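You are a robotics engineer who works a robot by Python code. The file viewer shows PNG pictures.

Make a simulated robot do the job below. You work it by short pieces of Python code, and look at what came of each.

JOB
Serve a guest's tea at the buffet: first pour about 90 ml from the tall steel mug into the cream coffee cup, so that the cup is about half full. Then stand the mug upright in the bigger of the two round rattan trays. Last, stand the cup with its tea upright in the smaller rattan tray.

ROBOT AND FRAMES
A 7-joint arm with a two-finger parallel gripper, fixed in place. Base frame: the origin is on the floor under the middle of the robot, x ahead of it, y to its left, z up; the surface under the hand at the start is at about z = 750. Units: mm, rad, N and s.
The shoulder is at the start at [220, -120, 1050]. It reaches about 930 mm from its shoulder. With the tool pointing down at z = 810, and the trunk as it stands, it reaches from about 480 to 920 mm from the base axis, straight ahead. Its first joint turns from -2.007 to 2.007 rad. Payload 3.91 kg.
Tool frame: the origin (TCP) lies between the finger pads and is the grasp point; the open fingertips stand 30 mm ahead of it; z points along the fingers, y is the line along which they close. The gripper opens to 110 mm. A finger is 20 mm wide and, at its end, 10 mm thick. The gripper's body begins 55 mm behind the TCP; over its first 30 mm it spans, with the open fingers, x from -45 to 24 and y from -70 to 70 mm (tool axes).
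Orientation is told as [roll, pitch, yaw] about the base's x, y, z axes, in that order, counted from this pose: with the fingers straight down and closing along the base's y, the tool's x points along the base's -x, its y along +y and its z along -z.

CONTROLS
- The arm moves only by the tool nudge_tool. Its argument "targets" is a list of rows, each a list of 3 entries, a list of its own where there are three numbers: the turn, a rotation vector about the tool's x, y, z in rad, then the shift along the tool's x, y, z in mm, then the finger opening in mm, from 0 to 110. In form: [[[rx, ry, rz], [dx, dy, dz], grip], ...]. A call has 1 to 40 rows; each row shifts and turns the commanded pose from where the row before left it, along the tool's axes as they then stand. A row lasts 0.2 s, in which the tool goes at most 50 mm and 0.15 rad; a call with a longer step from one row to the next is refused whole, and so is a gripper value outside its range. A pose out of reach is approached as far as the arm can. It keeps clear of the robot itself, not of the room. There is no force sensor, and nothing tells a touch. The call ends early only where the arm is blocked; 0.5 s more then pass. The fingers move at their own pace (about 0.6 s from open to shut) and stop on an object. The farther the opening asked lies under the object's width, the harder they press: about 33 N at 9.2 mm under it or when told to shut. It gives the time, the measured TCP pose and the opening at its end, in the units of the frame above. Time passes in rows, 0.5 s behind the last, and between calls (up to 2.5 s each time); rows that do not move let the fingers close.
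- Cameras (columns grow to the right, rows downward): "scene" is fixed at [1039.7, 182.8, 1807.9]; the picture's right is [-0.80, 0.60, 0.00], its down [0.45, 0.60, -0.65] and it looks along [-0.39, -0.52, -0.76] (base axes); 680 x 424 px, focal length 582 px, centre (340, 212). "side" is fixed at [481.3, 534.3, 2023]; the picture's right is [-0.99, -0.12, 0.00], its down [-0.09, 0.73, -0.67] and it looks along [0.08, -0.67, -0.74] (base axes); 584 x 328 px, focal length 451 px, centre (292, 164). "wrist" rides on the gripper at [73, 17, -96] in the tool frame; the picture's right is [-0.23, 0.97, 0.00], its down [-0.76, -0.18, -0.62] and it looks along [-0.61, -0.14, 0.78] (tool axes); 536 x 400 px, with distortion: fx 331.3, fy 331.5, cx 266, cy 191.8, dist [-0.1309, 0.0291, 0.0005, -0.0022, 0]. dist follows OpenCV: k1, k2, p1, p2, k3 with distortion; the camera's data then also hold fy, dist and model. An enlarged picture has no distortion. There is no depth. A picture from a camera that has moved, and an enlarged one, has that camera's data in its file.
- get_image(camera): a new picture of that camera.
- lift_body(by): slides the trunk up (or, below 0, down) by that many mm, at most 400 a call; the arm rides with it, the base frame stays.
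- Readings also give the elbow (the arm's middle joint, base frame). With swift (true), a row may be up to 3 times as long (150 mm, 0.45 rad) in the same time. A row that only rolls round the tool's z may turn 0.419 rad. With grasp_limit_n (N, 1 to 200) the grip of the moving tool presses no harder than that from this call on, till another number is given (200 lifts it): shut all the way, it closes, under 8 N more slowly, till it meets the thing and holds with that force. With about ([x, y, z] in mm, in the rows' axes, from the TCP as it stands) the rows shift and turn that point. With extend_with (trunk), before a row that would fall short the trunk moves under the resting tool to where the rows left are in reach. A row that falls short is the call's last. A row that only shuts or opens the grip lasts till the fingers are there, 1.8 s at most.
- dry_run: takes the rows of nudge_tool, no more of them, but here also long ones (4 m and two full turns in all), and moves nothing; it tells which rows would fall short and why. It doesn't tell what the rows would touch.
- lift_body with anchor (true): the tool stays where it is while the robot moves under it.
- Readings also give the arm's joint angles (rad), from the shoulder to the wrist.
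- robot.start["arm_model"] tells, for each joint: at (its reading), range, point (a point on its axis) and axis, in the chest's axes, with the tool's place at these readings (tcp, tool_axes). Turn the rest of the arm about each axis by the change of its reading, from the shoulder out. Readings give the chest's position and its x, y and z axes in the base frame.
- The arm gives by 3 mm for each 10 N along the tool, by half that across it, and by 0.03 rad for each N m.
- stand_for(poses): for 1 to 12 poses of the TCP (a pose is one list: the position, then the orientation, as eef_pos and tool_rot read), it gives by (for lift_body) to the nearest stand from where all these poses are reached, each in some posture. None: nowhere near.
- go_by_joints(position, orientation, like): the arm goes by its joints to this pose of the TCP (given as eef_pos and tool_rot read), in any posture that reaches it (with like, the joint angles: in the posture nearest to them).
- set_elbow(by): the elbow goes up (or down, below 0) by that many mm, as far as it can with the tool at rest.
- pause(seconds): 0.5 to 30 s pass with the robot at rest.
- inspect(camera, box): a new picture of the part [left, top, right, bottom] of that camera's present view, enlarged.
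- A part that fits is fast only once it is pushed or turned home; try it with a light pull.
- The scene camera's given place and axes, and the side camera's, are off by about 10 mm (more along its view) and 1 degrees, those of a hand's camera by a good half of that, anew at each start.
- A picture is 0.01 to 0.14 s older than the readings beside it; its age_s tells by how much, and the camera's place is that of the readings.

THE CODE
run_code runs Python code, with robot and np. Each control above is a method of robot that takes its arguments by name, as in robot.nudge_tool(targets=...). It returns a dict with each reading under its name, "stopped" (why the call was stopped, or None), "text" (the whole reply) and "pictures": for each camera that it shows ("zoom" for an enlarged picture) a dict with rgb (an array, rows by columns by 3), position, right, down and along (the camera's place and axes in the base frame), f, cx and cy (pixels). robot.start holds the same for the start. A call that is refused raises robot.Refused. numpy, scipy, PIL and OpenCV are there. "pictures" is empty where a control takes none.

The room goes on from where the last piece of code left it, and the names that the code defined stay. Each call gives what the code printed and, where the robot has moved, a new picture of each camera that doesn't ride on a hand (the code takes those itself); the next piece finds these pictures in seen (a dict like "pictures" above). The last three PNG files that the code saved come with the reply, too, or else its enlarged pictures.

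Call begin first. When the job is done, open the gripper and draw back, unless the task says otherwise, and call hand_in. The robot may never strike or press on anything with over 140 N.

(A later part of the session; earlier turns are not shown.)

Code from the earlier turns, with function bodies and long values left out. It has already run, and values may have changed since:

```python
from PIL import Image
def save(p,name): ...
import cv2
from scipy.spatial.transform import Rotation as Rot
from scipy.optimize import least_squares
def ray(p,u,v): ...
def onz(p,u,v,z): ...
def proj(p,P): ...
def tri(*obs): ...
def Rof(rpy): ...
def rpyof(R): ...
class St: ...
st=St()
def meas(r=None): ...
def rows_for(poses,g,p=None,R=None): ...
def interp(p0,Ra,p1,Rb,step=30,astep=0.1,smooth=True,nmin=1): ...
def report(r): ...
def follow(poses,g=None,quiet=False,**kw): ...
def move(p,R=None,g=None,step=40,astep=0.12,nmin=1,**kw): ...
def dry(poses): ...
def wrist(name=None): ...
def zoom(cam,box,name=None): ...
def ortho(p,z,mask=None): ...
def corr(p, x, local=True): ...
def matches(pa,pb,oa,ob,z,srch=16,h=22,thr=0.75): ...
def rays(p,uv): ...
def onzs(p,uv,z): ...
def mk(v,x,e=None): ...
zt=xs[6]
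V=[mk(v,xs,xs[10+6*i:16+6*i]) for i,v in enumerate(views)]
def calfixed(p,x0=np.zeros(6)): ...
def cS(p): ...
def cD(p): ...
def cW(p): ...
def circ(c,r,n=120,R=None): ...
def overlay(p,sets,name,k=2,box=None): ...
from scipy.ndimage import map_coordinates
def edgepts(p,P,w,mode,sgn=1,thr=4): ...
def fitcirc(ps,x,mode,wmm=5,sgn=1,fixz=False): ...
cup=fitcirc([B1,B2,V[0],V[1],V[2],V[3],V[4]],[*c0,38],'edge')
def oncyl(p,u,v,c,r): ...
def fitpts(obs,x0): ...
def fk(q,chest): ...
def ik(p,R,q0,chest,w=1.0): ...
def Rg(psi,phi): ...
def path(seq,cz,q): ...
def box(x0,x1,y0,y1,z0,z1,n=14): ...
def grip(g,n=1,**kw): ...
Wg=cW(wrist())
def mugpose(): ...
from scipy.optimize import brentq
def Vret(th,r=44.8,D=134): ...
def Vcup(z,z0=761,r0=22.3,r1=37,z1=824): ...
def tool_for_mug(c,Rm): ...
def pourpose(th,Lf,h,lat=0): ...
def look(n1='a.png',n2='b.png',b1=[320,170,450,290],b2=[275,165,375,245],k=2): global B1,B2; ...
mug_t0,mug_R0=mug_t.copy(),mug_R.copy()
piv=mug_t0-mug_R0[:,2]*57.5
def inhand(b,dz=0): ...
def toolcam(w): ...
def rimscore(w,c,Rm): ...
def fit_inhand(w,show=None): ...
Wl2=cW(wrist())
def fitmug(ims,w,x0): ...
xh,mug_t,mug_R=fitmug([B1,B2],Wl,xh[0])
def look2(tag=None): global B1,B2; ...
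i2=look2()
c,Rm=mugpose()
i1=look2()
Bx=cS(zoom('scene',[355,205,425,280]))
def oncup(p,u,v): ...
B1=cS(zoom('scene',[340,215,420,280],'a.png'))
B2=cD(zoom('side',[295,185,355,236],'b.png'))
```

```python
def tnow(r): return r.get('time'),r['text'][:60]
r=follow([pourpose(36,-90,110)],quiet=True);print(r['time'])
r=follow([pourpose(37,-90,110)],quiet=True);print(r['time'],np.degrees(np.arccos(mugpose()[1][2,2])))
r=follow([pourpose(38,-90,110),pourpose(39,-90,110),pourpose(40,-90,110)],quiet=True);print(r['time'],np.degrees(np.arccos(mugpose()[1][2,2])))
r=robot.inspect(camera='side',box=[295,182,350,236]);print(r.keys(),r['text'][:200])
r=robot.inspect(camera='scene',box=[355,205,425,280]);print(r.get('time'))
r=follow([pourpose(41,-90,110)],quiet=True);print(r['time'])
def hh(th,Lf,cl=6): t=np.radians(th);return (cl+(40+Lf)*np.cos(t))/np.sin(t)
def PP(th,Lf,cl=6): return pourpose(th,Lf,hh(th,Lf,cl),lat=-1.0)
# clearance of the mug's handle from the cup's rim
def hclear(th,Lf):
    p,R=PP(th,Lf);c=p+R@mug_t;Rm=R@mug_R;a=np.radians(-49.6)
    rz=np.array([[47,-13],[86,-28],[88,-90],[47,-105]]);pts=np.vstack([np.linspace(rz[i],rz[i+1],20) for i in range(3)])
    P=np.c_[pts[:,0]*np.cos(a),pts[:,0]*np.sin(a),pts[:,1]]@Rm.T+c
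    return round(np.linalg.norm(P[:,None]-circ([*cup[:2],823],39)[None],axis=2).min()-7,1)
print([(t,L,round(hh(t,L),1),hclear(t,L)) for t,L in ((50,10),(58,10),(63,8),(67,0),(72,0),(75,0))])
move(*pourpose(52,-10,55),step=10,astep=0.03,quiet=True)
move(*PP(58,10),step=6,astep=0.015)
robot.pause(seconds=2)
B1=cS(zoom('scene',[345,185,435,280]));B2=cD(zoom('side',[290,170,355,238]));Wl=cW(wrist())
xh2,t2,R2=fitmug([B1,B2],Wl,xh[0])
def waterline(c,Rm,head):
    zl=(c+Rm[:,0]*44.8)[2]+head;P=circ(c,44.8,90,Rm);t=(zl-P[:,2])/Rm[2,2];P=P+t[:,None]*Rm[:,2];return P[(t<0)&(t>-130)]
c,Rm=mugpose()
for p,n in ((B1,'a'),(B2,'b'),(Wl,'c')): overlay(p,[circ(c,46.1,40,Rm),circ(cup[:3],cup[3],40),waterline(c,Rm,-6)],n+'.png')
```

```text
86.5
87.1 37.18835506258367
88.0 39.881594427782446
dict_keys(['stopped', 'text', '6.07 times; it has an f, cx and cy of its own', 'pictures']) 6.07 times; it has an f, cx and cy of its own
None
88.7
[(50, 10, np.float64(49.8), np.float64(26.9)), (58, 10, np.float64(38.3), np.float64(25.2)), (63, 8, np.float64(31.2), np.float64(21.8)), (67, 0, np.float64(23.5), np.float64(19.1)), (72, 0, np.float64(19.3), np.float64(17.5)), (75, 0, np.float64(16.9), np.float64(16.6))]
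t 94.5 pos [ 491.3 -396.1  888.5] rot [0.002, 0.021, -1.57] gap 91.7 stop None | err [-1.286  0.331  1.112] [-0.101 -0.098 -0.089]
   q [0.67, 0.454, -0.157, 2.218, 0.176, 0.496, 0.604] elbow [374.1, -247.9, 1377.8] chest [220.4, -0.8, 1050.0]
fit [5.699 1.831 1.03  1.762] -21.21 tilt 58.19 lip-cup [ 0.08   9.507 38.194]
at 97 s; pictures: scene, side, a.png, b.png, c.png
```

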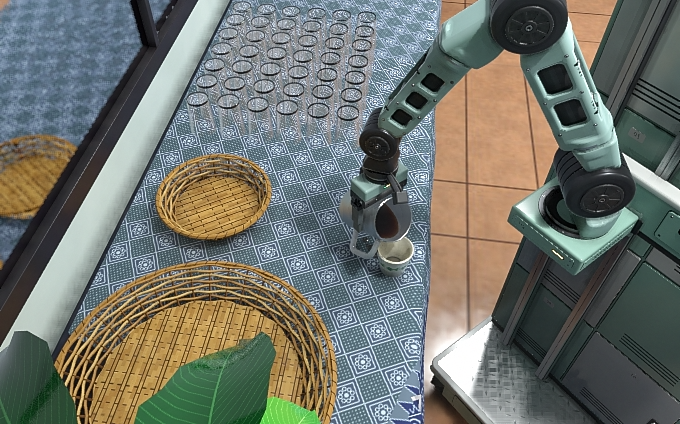

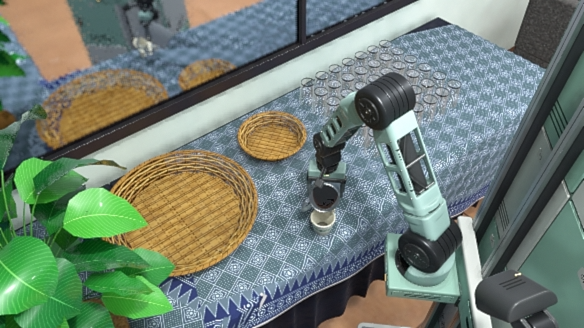

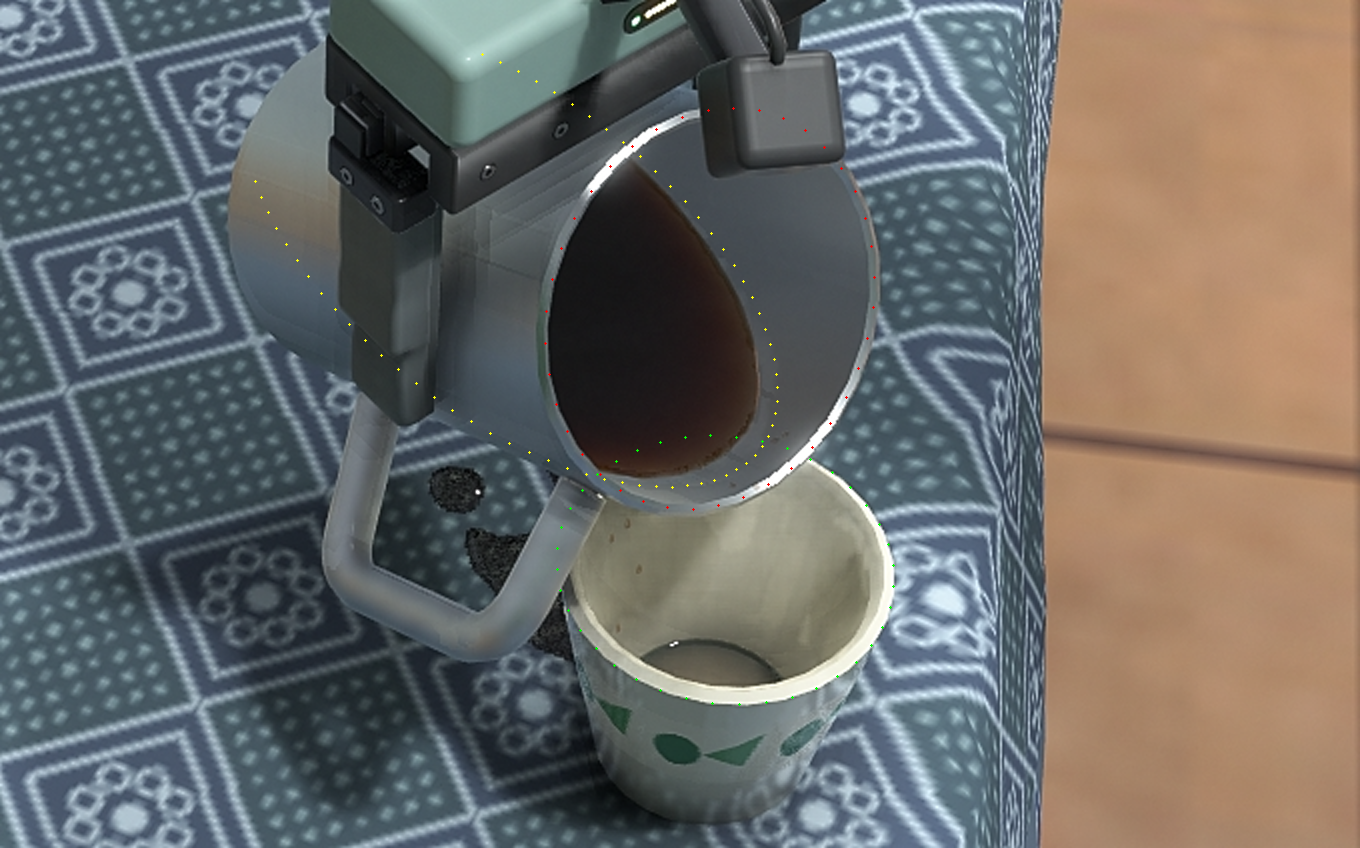

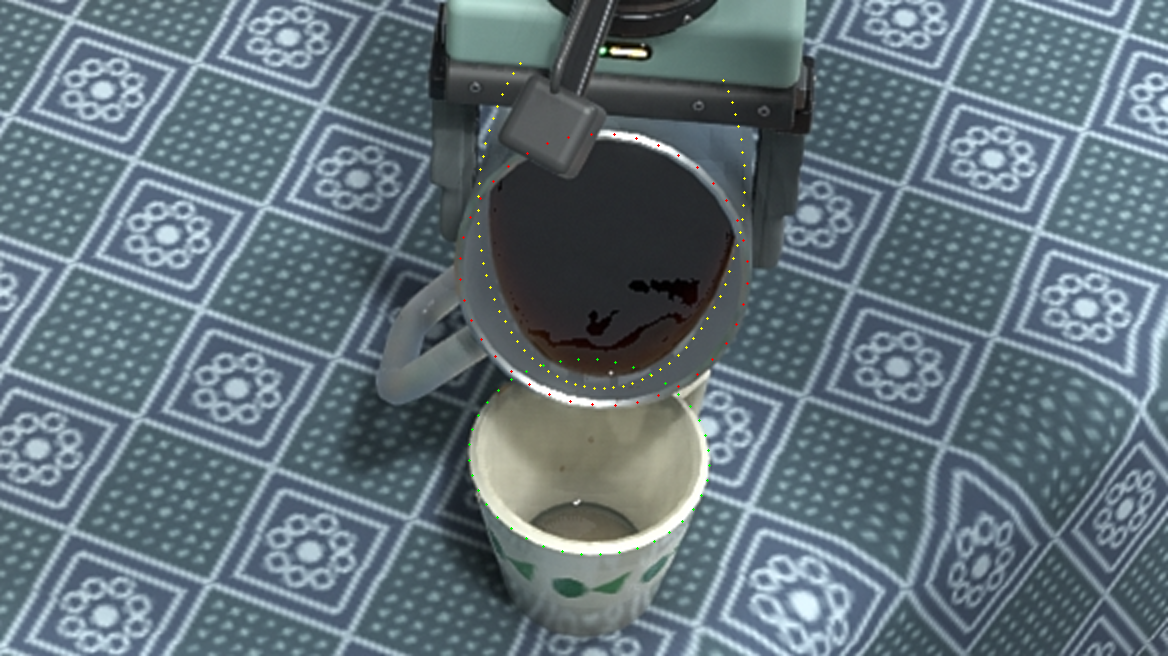

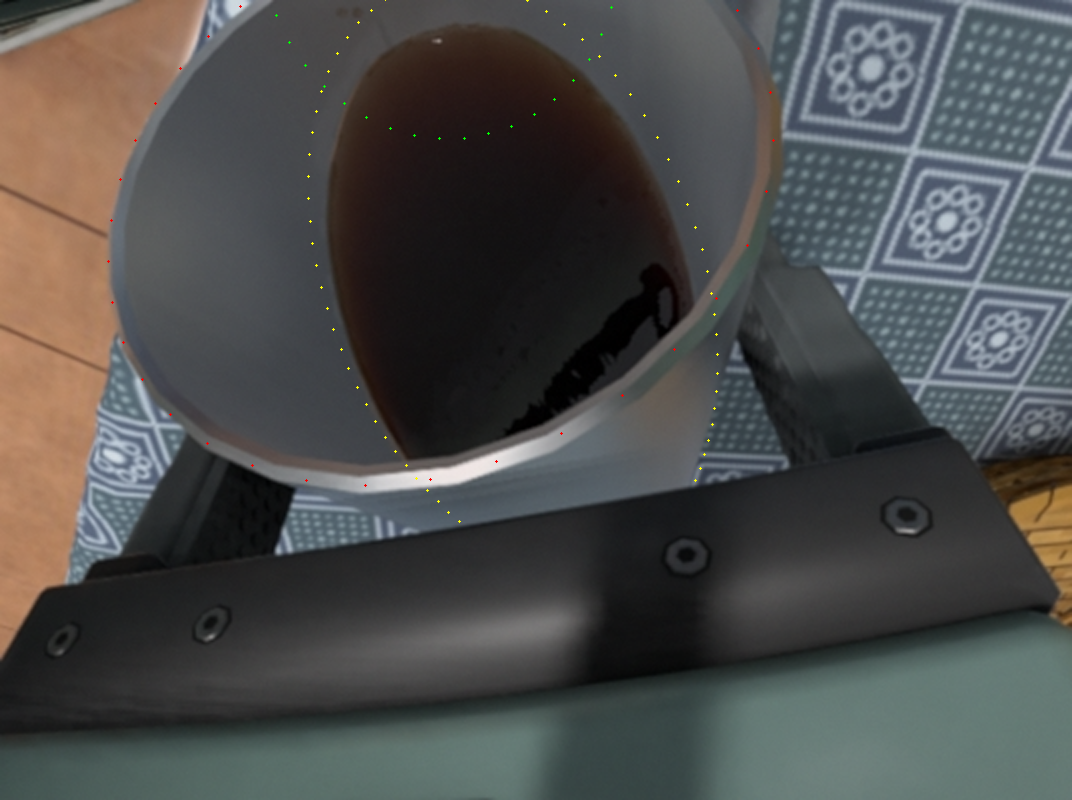

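```python
def fitwater(w,c,Rm,h0,r=44.8):
    g=cv2.GaussianBlur(np.asarray(w['rgb']).astype(np.float32)[...,2],(0,0),0.8);out=[]
    for hd in np.arange(h0-12,h0+12,0.25):
        def wl(hd):
            zl=(c+Rm[:,0]*r)[2]+hd;a=np.radians(np.linspace(-50,50,41));P=c+np.c_[r*np.cos(a),r*np.sin(a),0*a]@Rm.T
            t=(zl-P[:,2])/Rm[2,2];return P+t[:,None]*Rm[:,2]
        u1=proj(w,wl(hd+.6));u0=proj(w,wl(hd-.6))
        out.append((np.mean(map_coordinates(g,[u1[:,1],u1[:,0]],order=1,mode='nearest')-map_coordinates(g,[u0[:,1],u0[:,0]],order=1,mode='nearest')),hd))
    hd=max(out)[1];th=np.degrees(np.arccos(Rm[2,2]));Vv=Vret(th,D=134+hd/Rm[2,2])
    return round(th,2),hd,round(Vv,1),round(brentq(lambda t:Vret(t)-Vv,30,89),2)
def pose_of(w,x):
    p,R=w['tcp'];Q=Rot.from_euler('y',x[0],degrees=True).as_matrix();return p+R@(piv+Q@(mug_t0-piv)+x[1:4]),R@Q@mug_R0
print('upright before',fitwater(Wg,*pose_of(Wg,np.zeros(4)),-87))
print('40 before',fitwater(Wl2,*pose_of(Wl2,np.array([5.289,1.129,1.282,1.868])),-38))
for w in (Wl,B1,B2): print('now',fitwater(w,*pose_of(Wl,xh2),-13))
a=np.asarray(Wl2['rgb'])[170:270,100:300];b=np.asarray(Wl['rgb'])[170:270,100:300]
Image.fromarray(cv2.resize(np.hstack([a,b]).astype(np.uint8),None,fx=3,fy=3,interpolation=cv2.INTER_CUBIC)).save('a.png')
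```

```text
upright before (np.float64(0.0), np.float64(-86.75), np.float64(297.9), 63.75)
40 before (np.float64(39.57), np.float64(-39.75), np.float64(286.3), 64.47)
now (np.float64(58.19), np.float64(-10.5), np.float64(275.9), 65.12)
now (np.float64(58.19), np.float64(-9.75), np.float64(283.6), 64.64)
now (np.float64(58.19), np.float64(-11.25), np.float64(268.4), 65.59)
at 97 s; pictures: a.png
```

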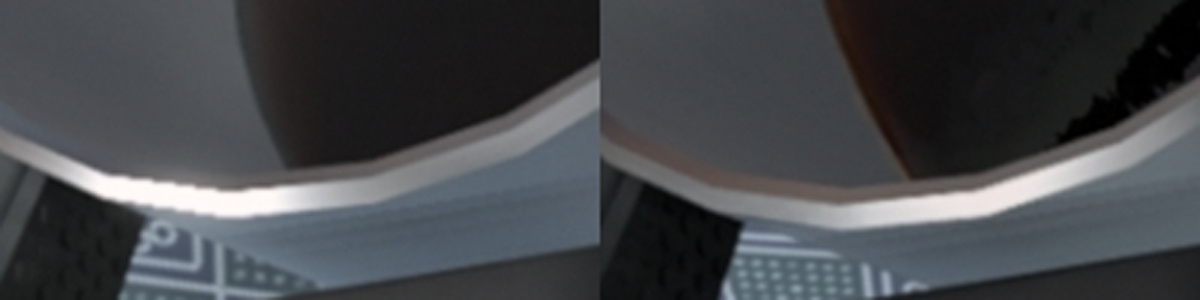

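```python
log=[]
def F(seq):
    r=follow([PP(*s) for s in seq],quiet=True);c,Rm=mugpose()
    log.append((r['time'],round(np.degrees(np.arccos(Rm[2,2])),2),(c+Rm[:,0]*47.3-[cup[0],cup[1],824]).round(1)));print(log[-1])
ims=[]
F([(59,10),(61.5,9),(64.5,7.5),(66.7,5),(67.7,3.5)])
ims.append(look2())
F([(68.4,3)])
ims.append(look2())
F([(66,6),(61.5,9),(58,10),(57,10)])
ims.append(look2())
robot.pause(seconds=2)
ims.append(look2())
Image.fromarray(np.vstack(ims[:2])).save('a.png');Image.fromarray(np.vstack(ims[2:])).save('b.png')
```

```text
(98.1, np.float64(67.67), array([ 0.6,  3.1, 26.4]))
(99.4, np.float64(68.3), array([ 0.4,  3.2, 25.2]))
(101.3, np.float64(57.01), array([ 0.5,  8.4, 40.7]))
at 105 s; pictures: scene, side, a.png, b.png
```

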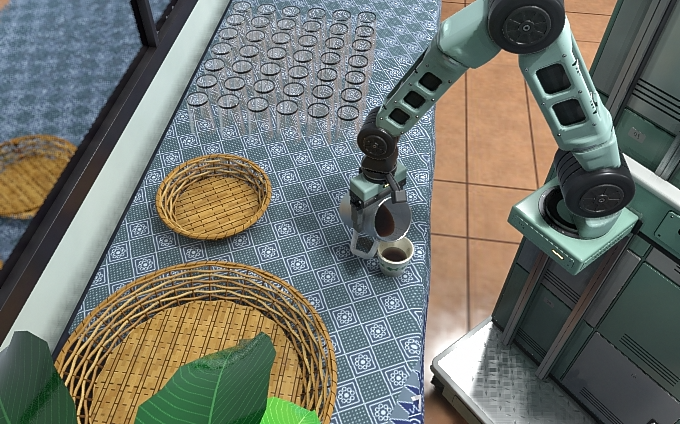

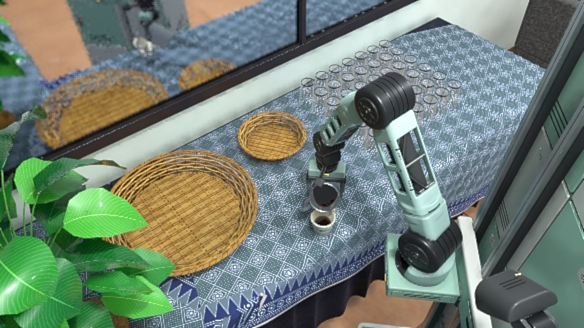

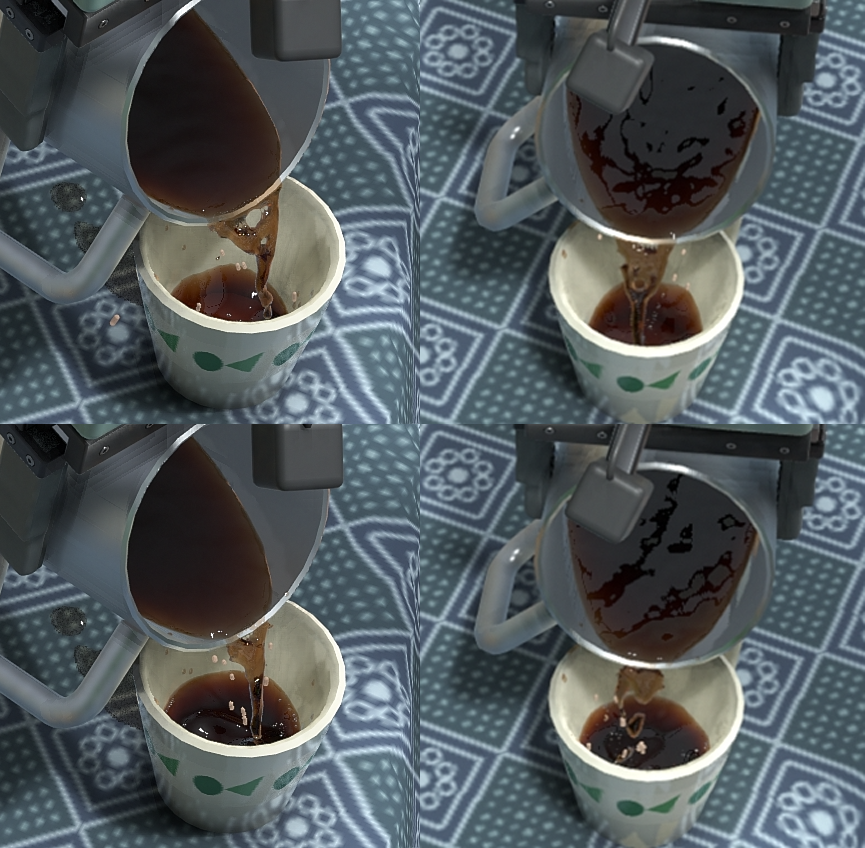

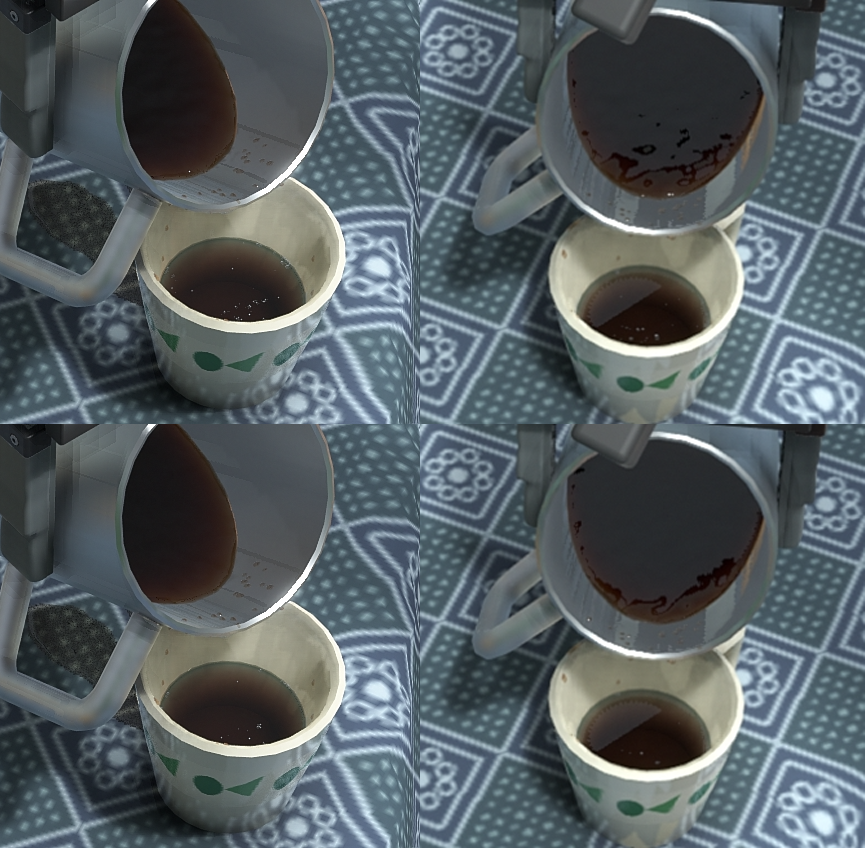

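```python
def rc(z): return 22.3+(z-761)*14.7/63
B1=cS(zoom('scene',[350,225,420,280]));B2=cD(zoom('side',[300,200,345,236]))
def level(p,cupc=None,z0=761):
    cupc=cup if cupc is None else cupc
    g=cv2.GaussianBlur(np.asarray(p['rgb']).astype(np.float32).mean(2),(0,0),0.8)
    d=np.array(cupc[:2])-p['position'][:2];a=np.arctan2(d[1],d[0])+np.radians(np.linspace(-45,45,31));out=[]
    zs=np.arange(763,818,0.25)
    for z in zs:
        uv=proj(p,np.c_[cupc[0]+rc(z)*np.cos(a),cupc[1]+rc(z)*np.sin(a),np.full(len(a),z+z0-761)])
        out.append(np.median(map_coordinates(g,[uv[:,1],uv[:,0]],order=1)))
    z=zs[np.argmax(np.gradient(out))];return z,round(Vcup(z),1)
print(level(B1),level(B2))
zl=level(B1)[0]
overlay(B1,[circ([*cup[:2],zl],rc(zl),40),circ([*cup[:2],824],37,40)],'a.png');overlay(B2,[circ([*cup[:2],zl],rc(zl),40),circ([*cup[:2],824],37,40)],'b.png')
Wl=cW(wrist());print(fitwater(Wl,*pose_of(Wl,xh2),-18))
for i,im in enumerate(ims):
    pass
```

```text
(np.float64(790.5), np.float64(61.8)) (np.float64(790.25), np.float64(61.1))
(np.float64(57.1), np.float64(-16.5), np.float64(234.6), 67.76)
at 109 s; pictures: a.png, b.png
```

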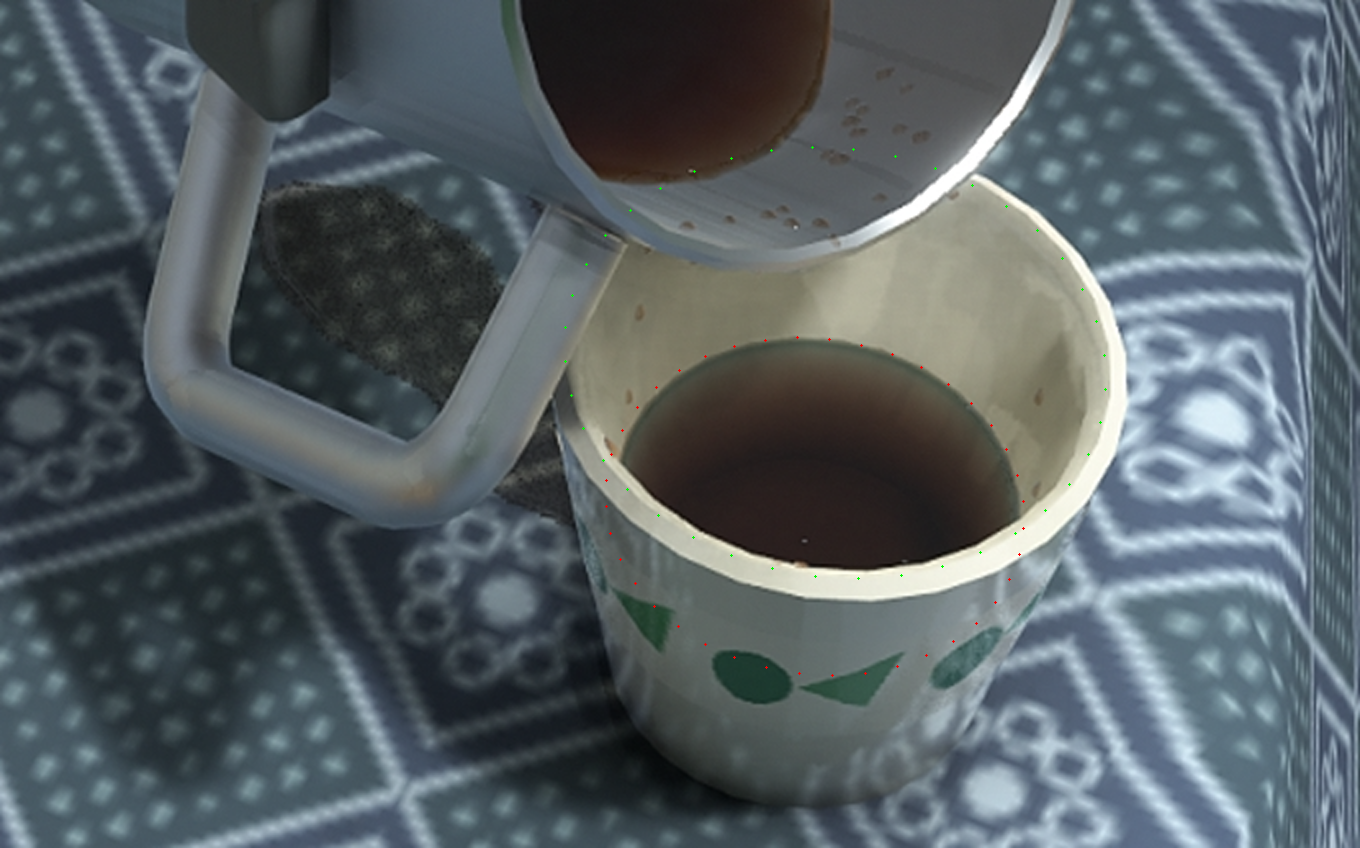

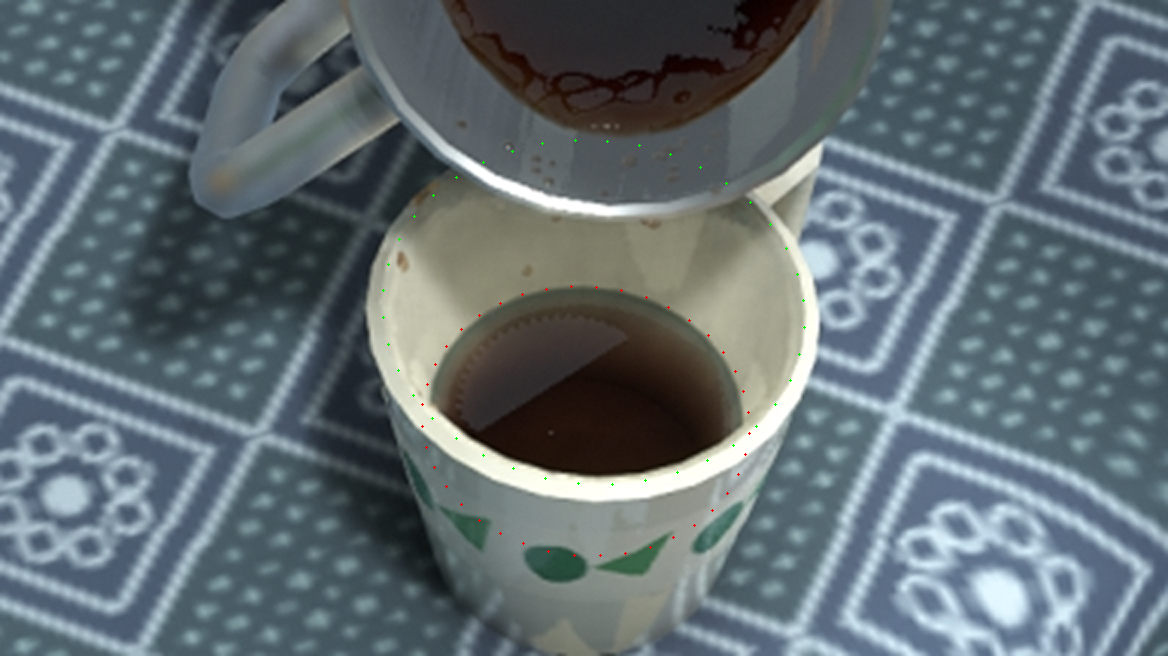

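```python
def edgefit(ps,z0,r0,span=70):
    x=np.array([z0,r0],float)
    for it in range(3):
        E=[]
        for p in ps:
            g=cv2.GaussianBlur(np.asarray(p['rgb']).astype(np.float32).mean(2),(0,0),0.8)
            d=np.array(cup[:2])-p['position'][:2];a=np.arctan2(d[1],d[0])+np.radians(np.linspace(-span,span,41));e=[]
            for b in a:
                rr=x[1]+np.arange(-3,3,.05);uv=proj(p,np.c_[cup[0]+rr*np.cos(b),cup[1]+rr*np.sin(b),np.full(len(rr),x[0])])
                f=map_coordinates(g,[uv[:,1],uv[:,0]],order=1);e.append(uv[np.argmax(np.gradient(cv2.GaussianBlur(f[:,None],(0,0),3)[:,0]))])
            E.append(np.array(e))
        s=least_squares(lambda x:np.concatenate([np.linalg.norm(onzs(p,e,x[0])[:,:2]-cup[:2],axis=1)-x[1] for p,e in zip(ps,E)]),x,loss='cauchy',f_scale=.2);x=s.x
    return x,np.median(abs(s.fun))
print('tea',edgefit([B1,B2],791,28.3,85))
print('floor',edgefit([V[0],V[2],V[3]],761,22,180))
# pictures of the first pour, mapped back to their cameras
L1=cS(zoom('scene',[355,205,425,280]));L2=cD(zoom('side',[295,182,350,236]))
def unlook(im):
    a=dict(L1);a['rgb']=im[:,:420];a['cx']=L1['cx']-130
    k=424/328;b=dict(L2);b['rgb']=im[:,420:];b['f']=L2['f']*k;b['cx']=(L2['cx']-120+.5)*k-.5;b['cy']=(L2['cy']+.5)*k-.5
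    return a,b
for im in ims: print([level(p) for p in unlook(im)])
a,b=unlook(ims[0]);print('stream foot',onz(a,263,310,779)[:2]-cup[:2])
for im in ims[1:3]:
    pass
outs=[]
for v in (V[0],V[2],V[3]):
    u=proj(v,[*cup[:2],790])[0].astype(int);bx=[max(0,u[0]-55),max(0,u[1]-55),0,0];bx[2]=bx[0]+110;bx[3]=bx[1]+110
    outs.append(overlay(v,[circ([*cup[:2],761],21.5,24),circ([*cup[:2],823.5],36,24)],None,k=4,box=bx))
Image.fromarray(np.hstack(outs)).save('a.png')
```

```text
tea (array([791.889,  28.014]), np.float64(0.09976829480432592))
floor (array([776.144,  24.225]), np.float64(0.5761426813563055))
[(np.float64(776.25), np.float64(27.8)), (np.float64(784.0), np.float64(45.3))]
[(np.float64(797.0), np.float64(80.1)), (np.float64(787.75), np.float64(54.6))]
[(np.float64(790.25), np.float64(61.1)), (np.float64(790.5), np.float64(61.8))]
[(np.float64(790.5), np.float64(61.8)), (np.float64(790.5), np.float64(61.8))]
stream foot [-12.385   6.068]
at 112 s; pictures: a.png
```

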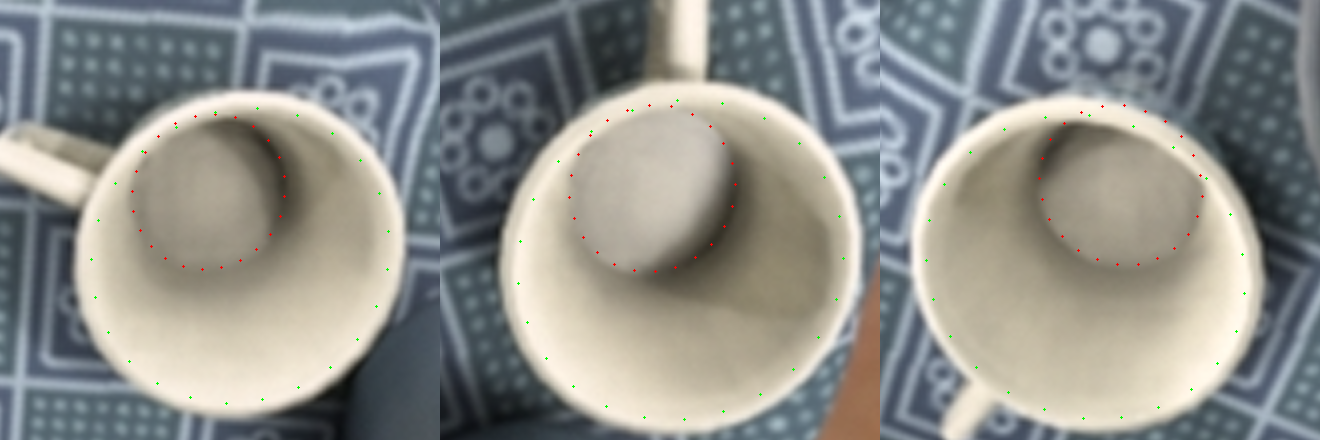

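```python
def rc(z): return 21.3+(z-761.5)*(35.5-21.3)/62.5
def Vcup(z): r=rc(z);return np.pi/3*(z-761.5)*(21.3**2+21.3*r+r*r)/1000
print([[level(p) for p in unlook(im)] for im in ims])
TH=np.arange(50,85,.25);VR=np.array([Vret(t) for t in TH])
def sim(tc,thc,Vm,k,n,off,T):
    ts=np.arange(tc[0],T,.005);th=np.interp(ts-.2,tc,thc);V_=Vm;out=[];y=th[0]
    for t,a in zip(ts,th):
        y+=(a-y)*.005/.07;E=max(0,V_-np.interp(y+off,TH,VR));V_-=k*(E/40)**n*.005;out.append(Vm-V_)
    return ts,np.array(out)
tc=[96.8,97,97.2,97.4,97.6,97.8,98.9,99.1,100.2,100.4,100.6,100.8];thc=[58,59,61.5,64.5,66.7,67.7,67.7,68.4,68.4,66,61.5,58]
for n,obs in ((2,(23,36,45,48,55)),(1.5,(23,36,45,48,55)),(2,(20,30,44,47,55)),(2,(27,39,48,50,55))):
    def res(x):
        ts,o=sim(tc,thc,276,x[0],n,x[1],101.5);return (np.interp(np.array([98.3,98.65,99.6,99.95,101.4])-.12,ts,o)-obs)*[1,1,1,1,3]
    s=least_squares(res,[30,1.5],diff_step=1e-3);o1=sim(tc,thc,276,s.x[0],n,s.x[1],101.5)[1][-1]
    print(n,s.x,s.fun,'onset',np.interp(-276,-VR,TH)-s.x[1],np.interp(-(276-o1),-VR,TH)-s.x[1])
    for prof in ([62.5,65,68,70.2,71.2,71.4,71.4,63,58],[62.5,65,68,70.2,71.2,71.4,63,58],[62.5,65,68,70,70.8,71.2,71.5,63,58]):
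        t2=np.arange(len(prof)+1)*.2;print('   ',sim(t2,[61.5]+prof,276-o1,s.x[0],n,s.x[1],3)[1][-1].round(1),end='')
    print()
```

```text
[[(np.float64(797.75), np.float64(74.2)), (np.float64(786.0), np.float64(44.8))], [(np.float64(798.5), np.float64(76.3)), (np.float64(789.0), np.float64(51.8))], [(np.float64(791.5), np.float64(57.9)), (np.float64(791.75), np.float64(58.5))], [(np.float64(792.0), np.float64(59.1)), (np.float64(791.75), np.float64(58.5))]]
2 [83.838  0.852] [ 0.484 -1.859  1.468  2.71  -0.943] onset 64.25813124818647 67.77986391727363
    30.3    24.0    28.2
1.5 [93.848  0.543] [ 0.181 -1.691  1.809  3.056 -1.147] onset 64.567134626145 68.08432495600712
    30.8    24.3    28.7
2 [40.873  1.279] [-1.117 -0.112  0.771  2.498 -0.795] onset 63.831615656673684 67.35661632205768
    25.9    19.7    24.0
2 [146.121   0.658] [ 0.804 -1.608 -0.206  1.743 -0.231] onset 64.45204505561274 67.98954448505505
    33.7    27.7    31.5
at 112 s; pictures: none, as the robot has not moved
```

```python
pre=look2()
move(*PP(61.5,17),step=4,astep=0.015,quiet=True)
robot.pause(seconds=2)
F([(62.5,17),(65,16),(68,14),(70.2,12.5),(71.3,11.5),(71.7,11),(71.8,12),(63.4,24,7),(59.5,30,7),(59,31,7)])
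robot.pause(seconds=3)
post=look2();Image.fromarray(np.vstack([pre,post])).save('a.png')
B1=cS(zoom('scene',[350,225,420,280],'b.png'))
print(level(B1))
```

```text
(122.4, np.float64(59.08), array([-0.8, 30.9, 52.3]))
(np.float64(798.75), np.float64(77.0))
at 126 s; pictures: scene, side, a.png, b.png
```

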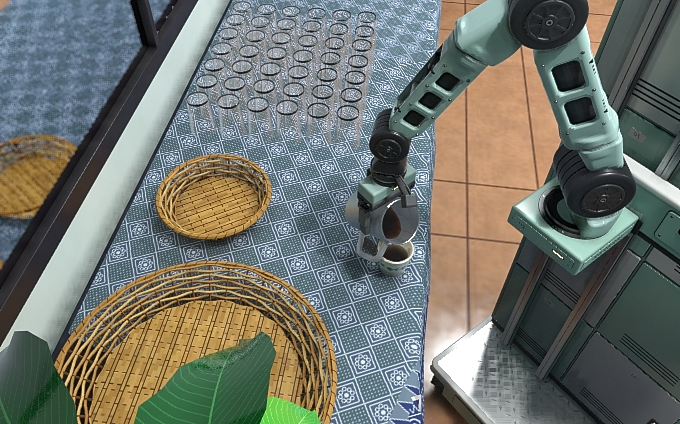

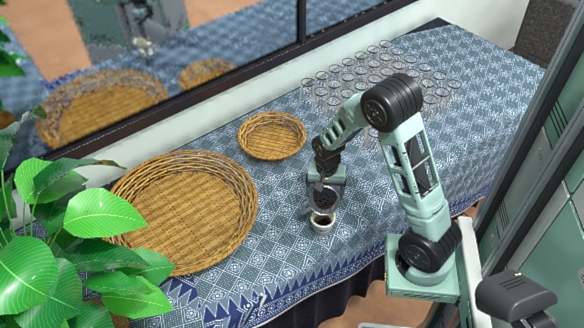

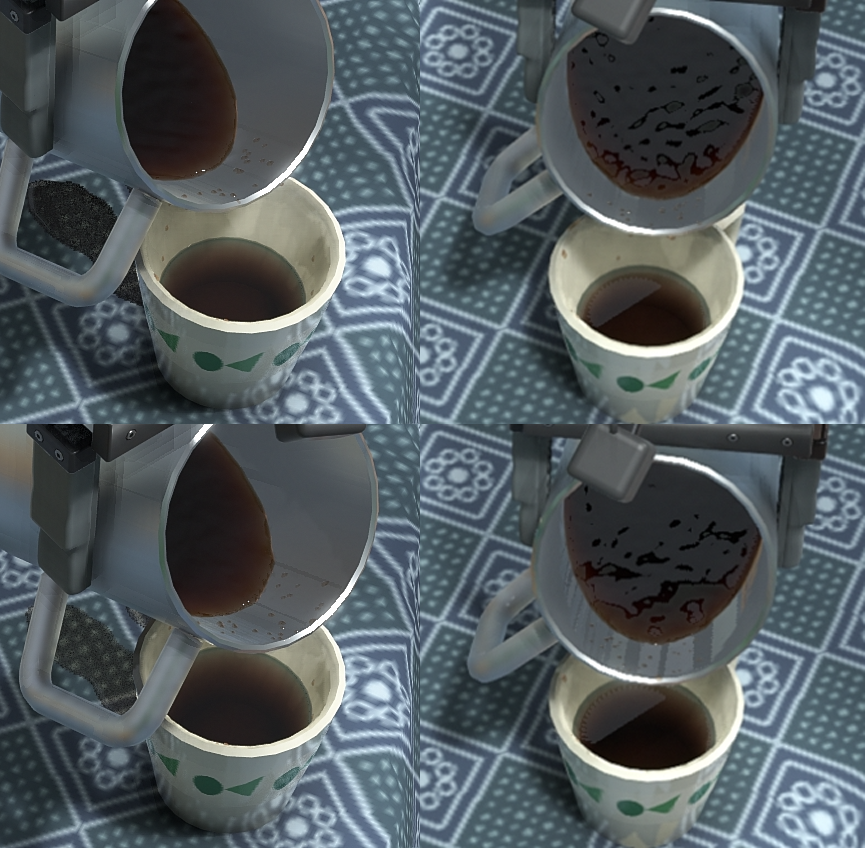

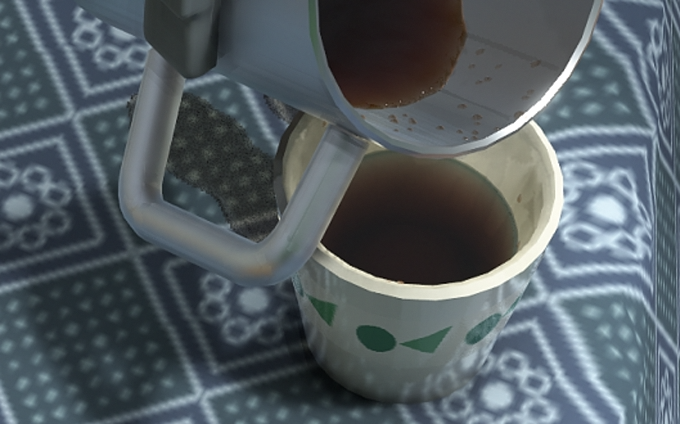

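```python
move(*pourpose(52,-25,70),step=6,astep=0.02)
robot.pause(seconds=2)
B1=cS(zoom('scene',[350,225,420,280]));B2=cD(zoom('side',[300,200,345,236]))
print(level(B1),level(B2));e=edgefit([B1,B2],799,29.7,85);print(e,Vcup(e[0][0]))
zl,rl=e[0]
overlay(B1,[circ([*cup[:2],zl],rl,40),circ([*cup[:2],824],35.5,40)],'a.png');overlay(B2,[circ([*cup[:2],zl],rl,40),circ([*cup[:2],824],35.5,40)],'b.png')
Wl=cW(wrist());print(fitwater(Wl,*pose_of(Wl,xh2),-28))
```

```text
t 129.1 pos [ 491.3 -435.   912.3] rot [0.002, 0.13, -1.567] gap 91.6 stop None | err [-0.286 -1.367  1.357] [ 0.144 -0.083  0.074]
   q [0.822, 0.478, -0.096, 2.056, 0.19, 0.719, 0.506] elbow [361.1, -276.0, 1373.2] chest [220.4, -0.9, 1050.1]
(np.float64(799.25), np.float64(78.4)) (np.float64(799.0), np.float64(77.7))
(array([799.459,  29.584]), np.float64(0.10801612103345626)) 78.96539984693878
(np.float64(51.94), np.float64(-26.0), np.float64(226.3), 68.3)
at 131 s; pictures: scene, side, a.png, b.png
```

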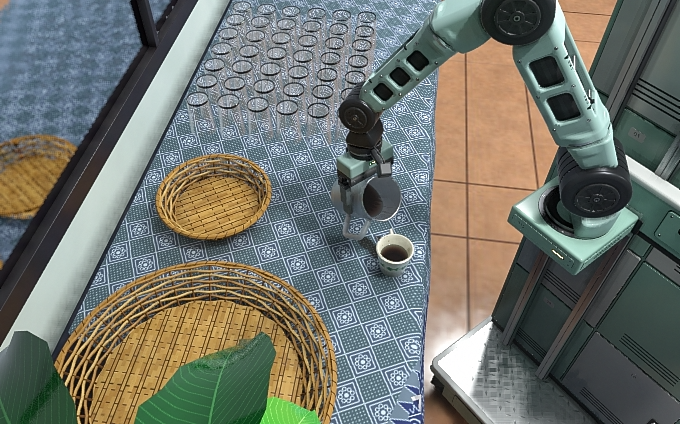

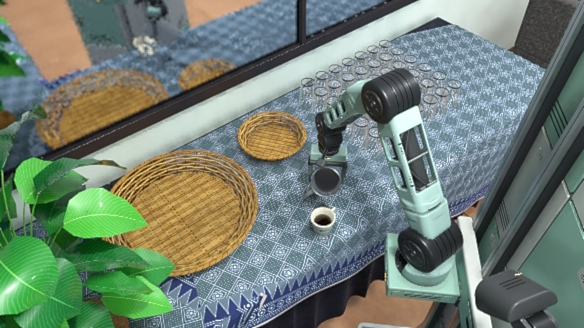

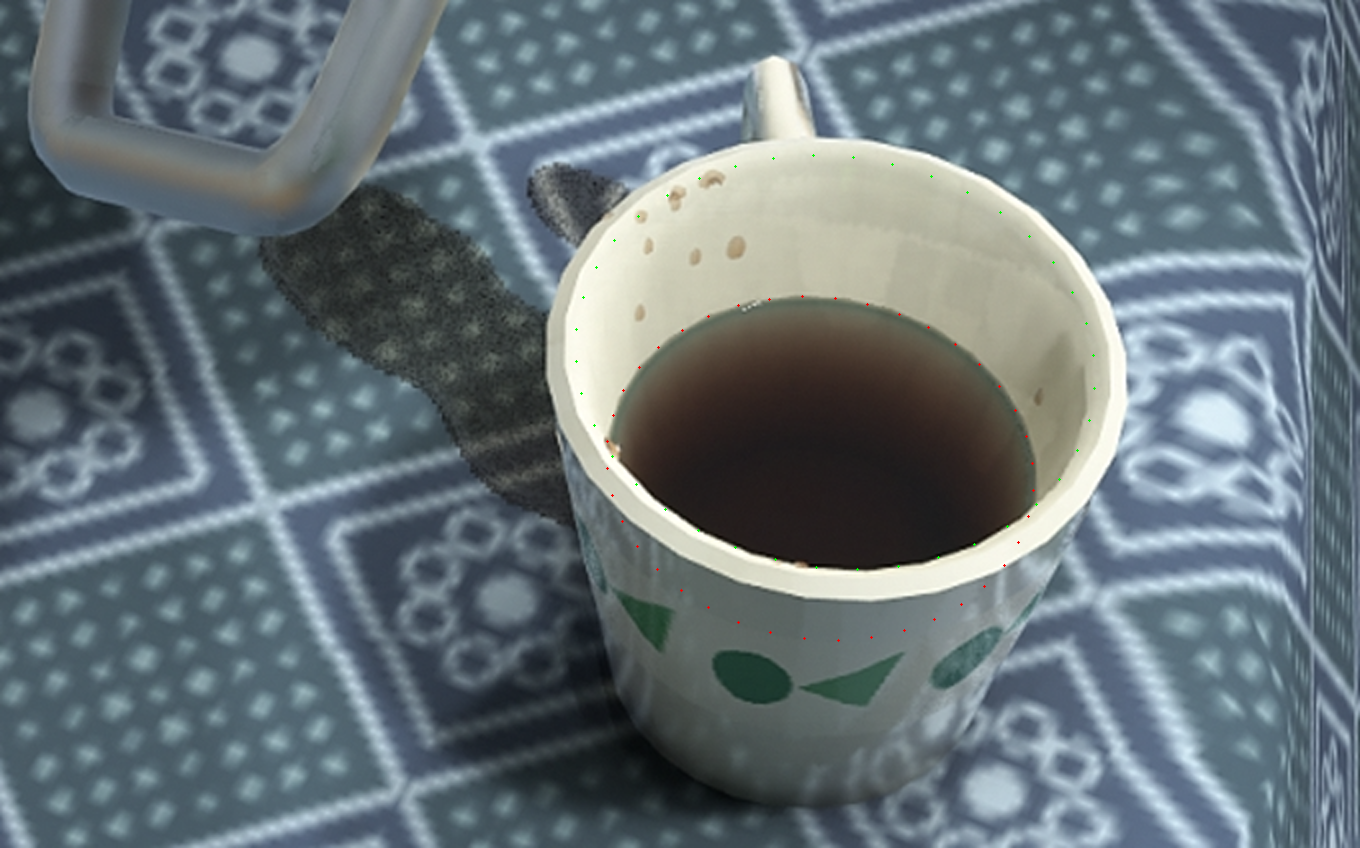

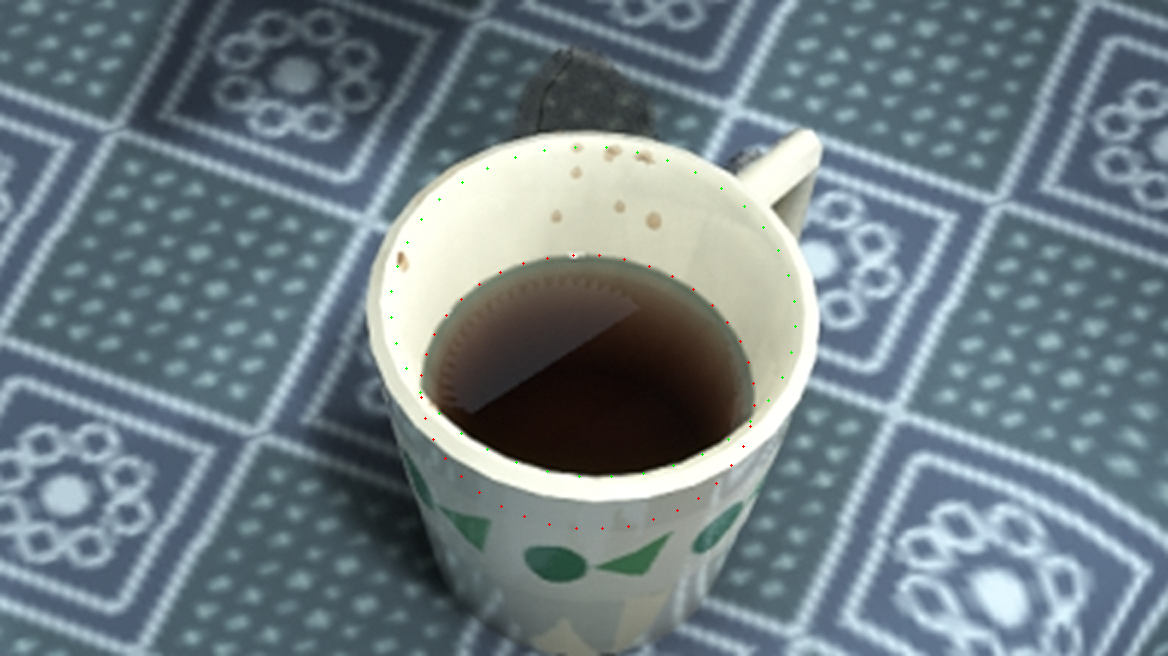

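```python
pre=look2()
move(*PP(58,10,9),step=6,astep=0.02,quiet=True)
move(*PP(62.6,18),step=4,astep=0.015,quiet=True)
robot.pause(seconds=2)
F([(63.6,18),(66.1,17),(69.1,15.5),(71.3,14),(72.4,13),(72.8,12.5),(72.9,13),(64.5,25,7),(60.5,30,7),(60,31,7)])
robot.pause(seconds=3)
move(*pourpose(52,-25,70),step=6,astep=0.02)
robot.pause(seconds=2)
post=look2();Image.fromarray(np.vstack([pre,post])).save('c.png')
B1=cS(zoom('scene',[350,225,420,280]));B2=cD(zoom('side',[300,200,345,236]))
print(level(B1),level(B2));e=edgefit([B1,B2],level(B2)[0],rc(level(B2)[0]),85);print(e,Vcup(e[0][0]))
zl,rl=e[0]
overlay(B1,[circ([*cup[:2],zl],rl,40),circ([*cup[:2],824],35.5,40)],'a.png')
```

```text
(140.4, np.float64(59.99), array([ 0.7, 31.5, 50.7]))
t 147.1 pos [ 489.1 -432.8  911.9] rot [-0.004, 0.124, -1.565] gap 91.5 stop None | err [-2.486  0.833  0.957] [-0.201  0.257  0.232]
   q [0.801, 0.476, -0.115, 2.061, 0.194, 0.716, 0.506] elbow [363.2, -274.7, 1373.0] chest [220.4, -0.9, 1050.1]
(np.float64(799.5), np.float64(79.1)) (np.float64(799.25), np.float64(78.4))
(array([799.799,  29.675]), np.float64(0.10004802935883461)) 79.92542629047185
at 149 s; pictures: scene, side, c.png, a.png
```

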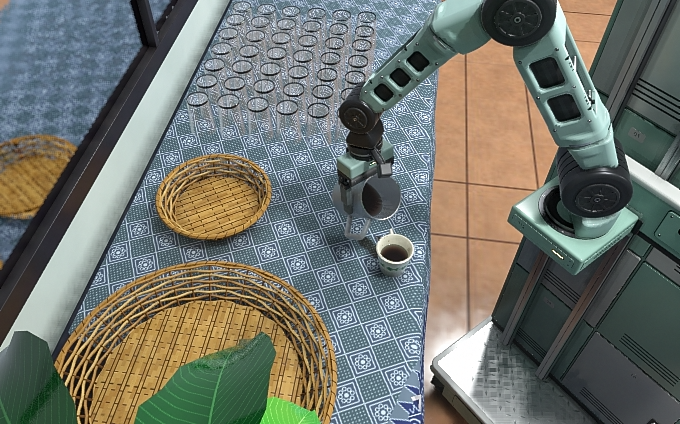

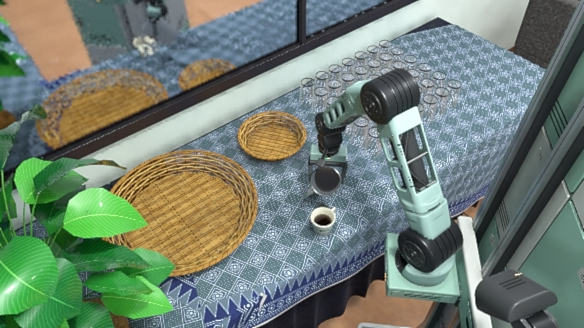

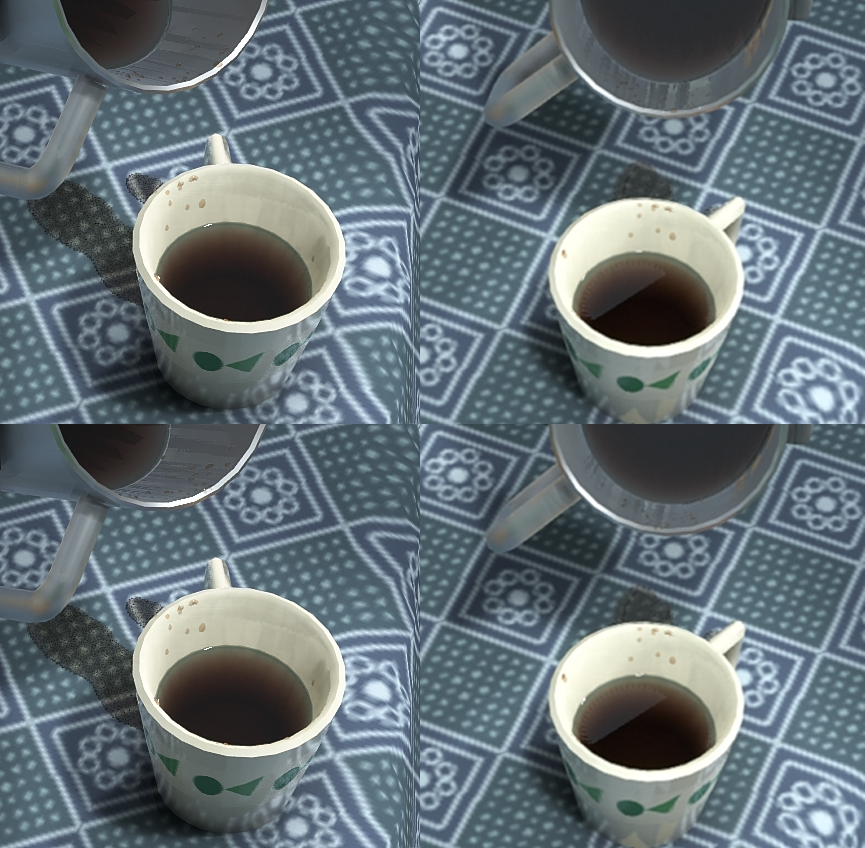

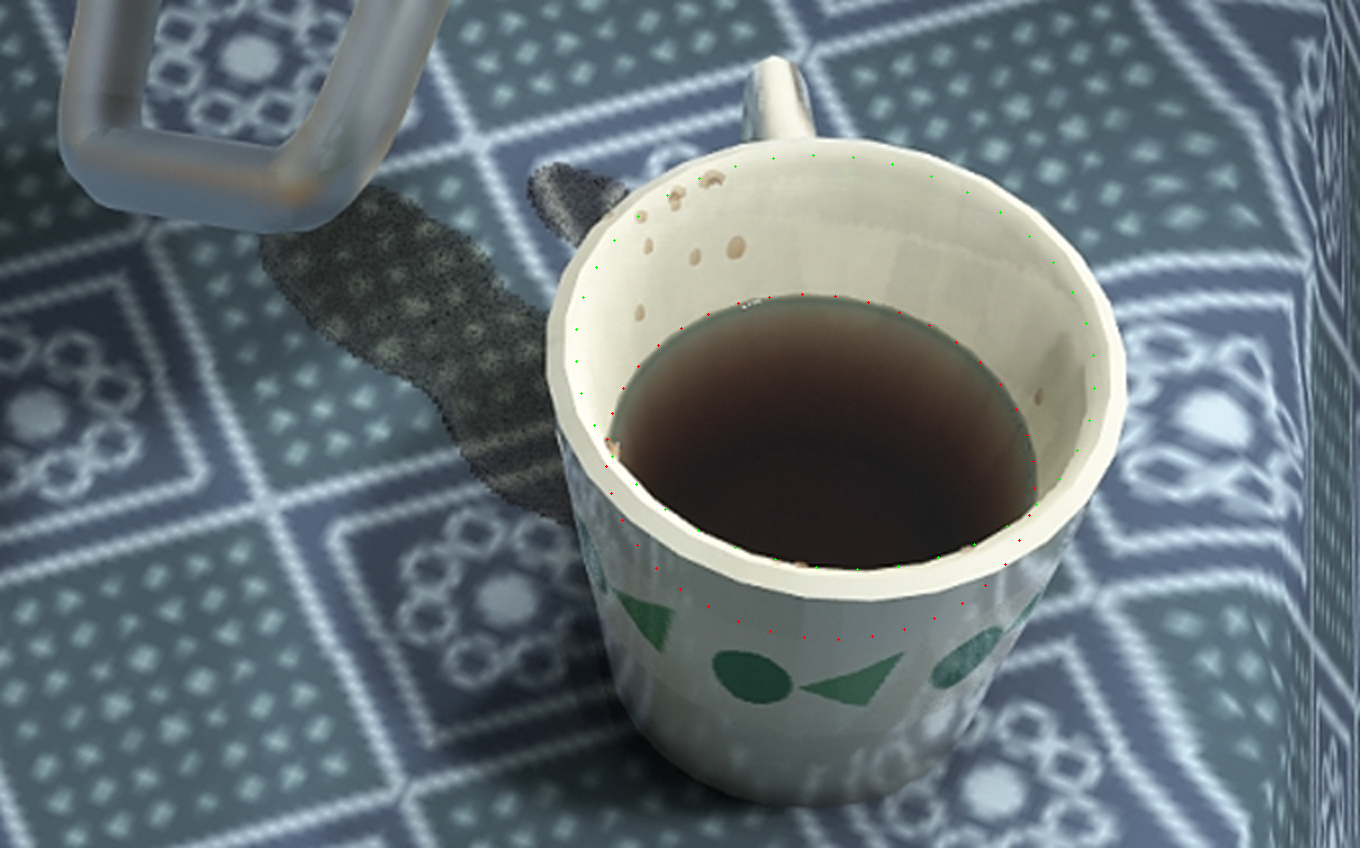

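```python
Wprev=Wl
B1=cS(zoom('scene',[330,160,440,275]));B2=cD(zoom('side',[285,155,365,236]));Wl=cW(wrist())
xh3,t3,R3=fitmug([B1,B2],Wl,9)
c,Rm=pose_of(Wl,xh3)
print(fitwater(Wl,c,Rm,-30),fitwater(B1,c,Rm,-30))
overlay(B1,[circ(c,46.1,40,Rm),circ(c-Rm[:,2]*130,47,40,Rm)],'a.png')
Image.fromarray(np.vstack([np.hstack([Wg['rgb'],Wl2['rgb']]),np.hstack([Wprev['rgb'],Wl['rgb']])]).astype(np.uint8)).save('c.png')
```

```text
fit [10.121  2.079  3.486 -0.484] -22.94 tilt 47.86 lip-cup [ -0.191 -24.946  77.491]
(np.float64(47.86), np.float64(-33.75), np.float64(219.4), 68.76) (np.float64(47.86), np.float64(-35.25), np.float64(206.8), 69.61)
at 149 s; pictures: a.png, c.png
```

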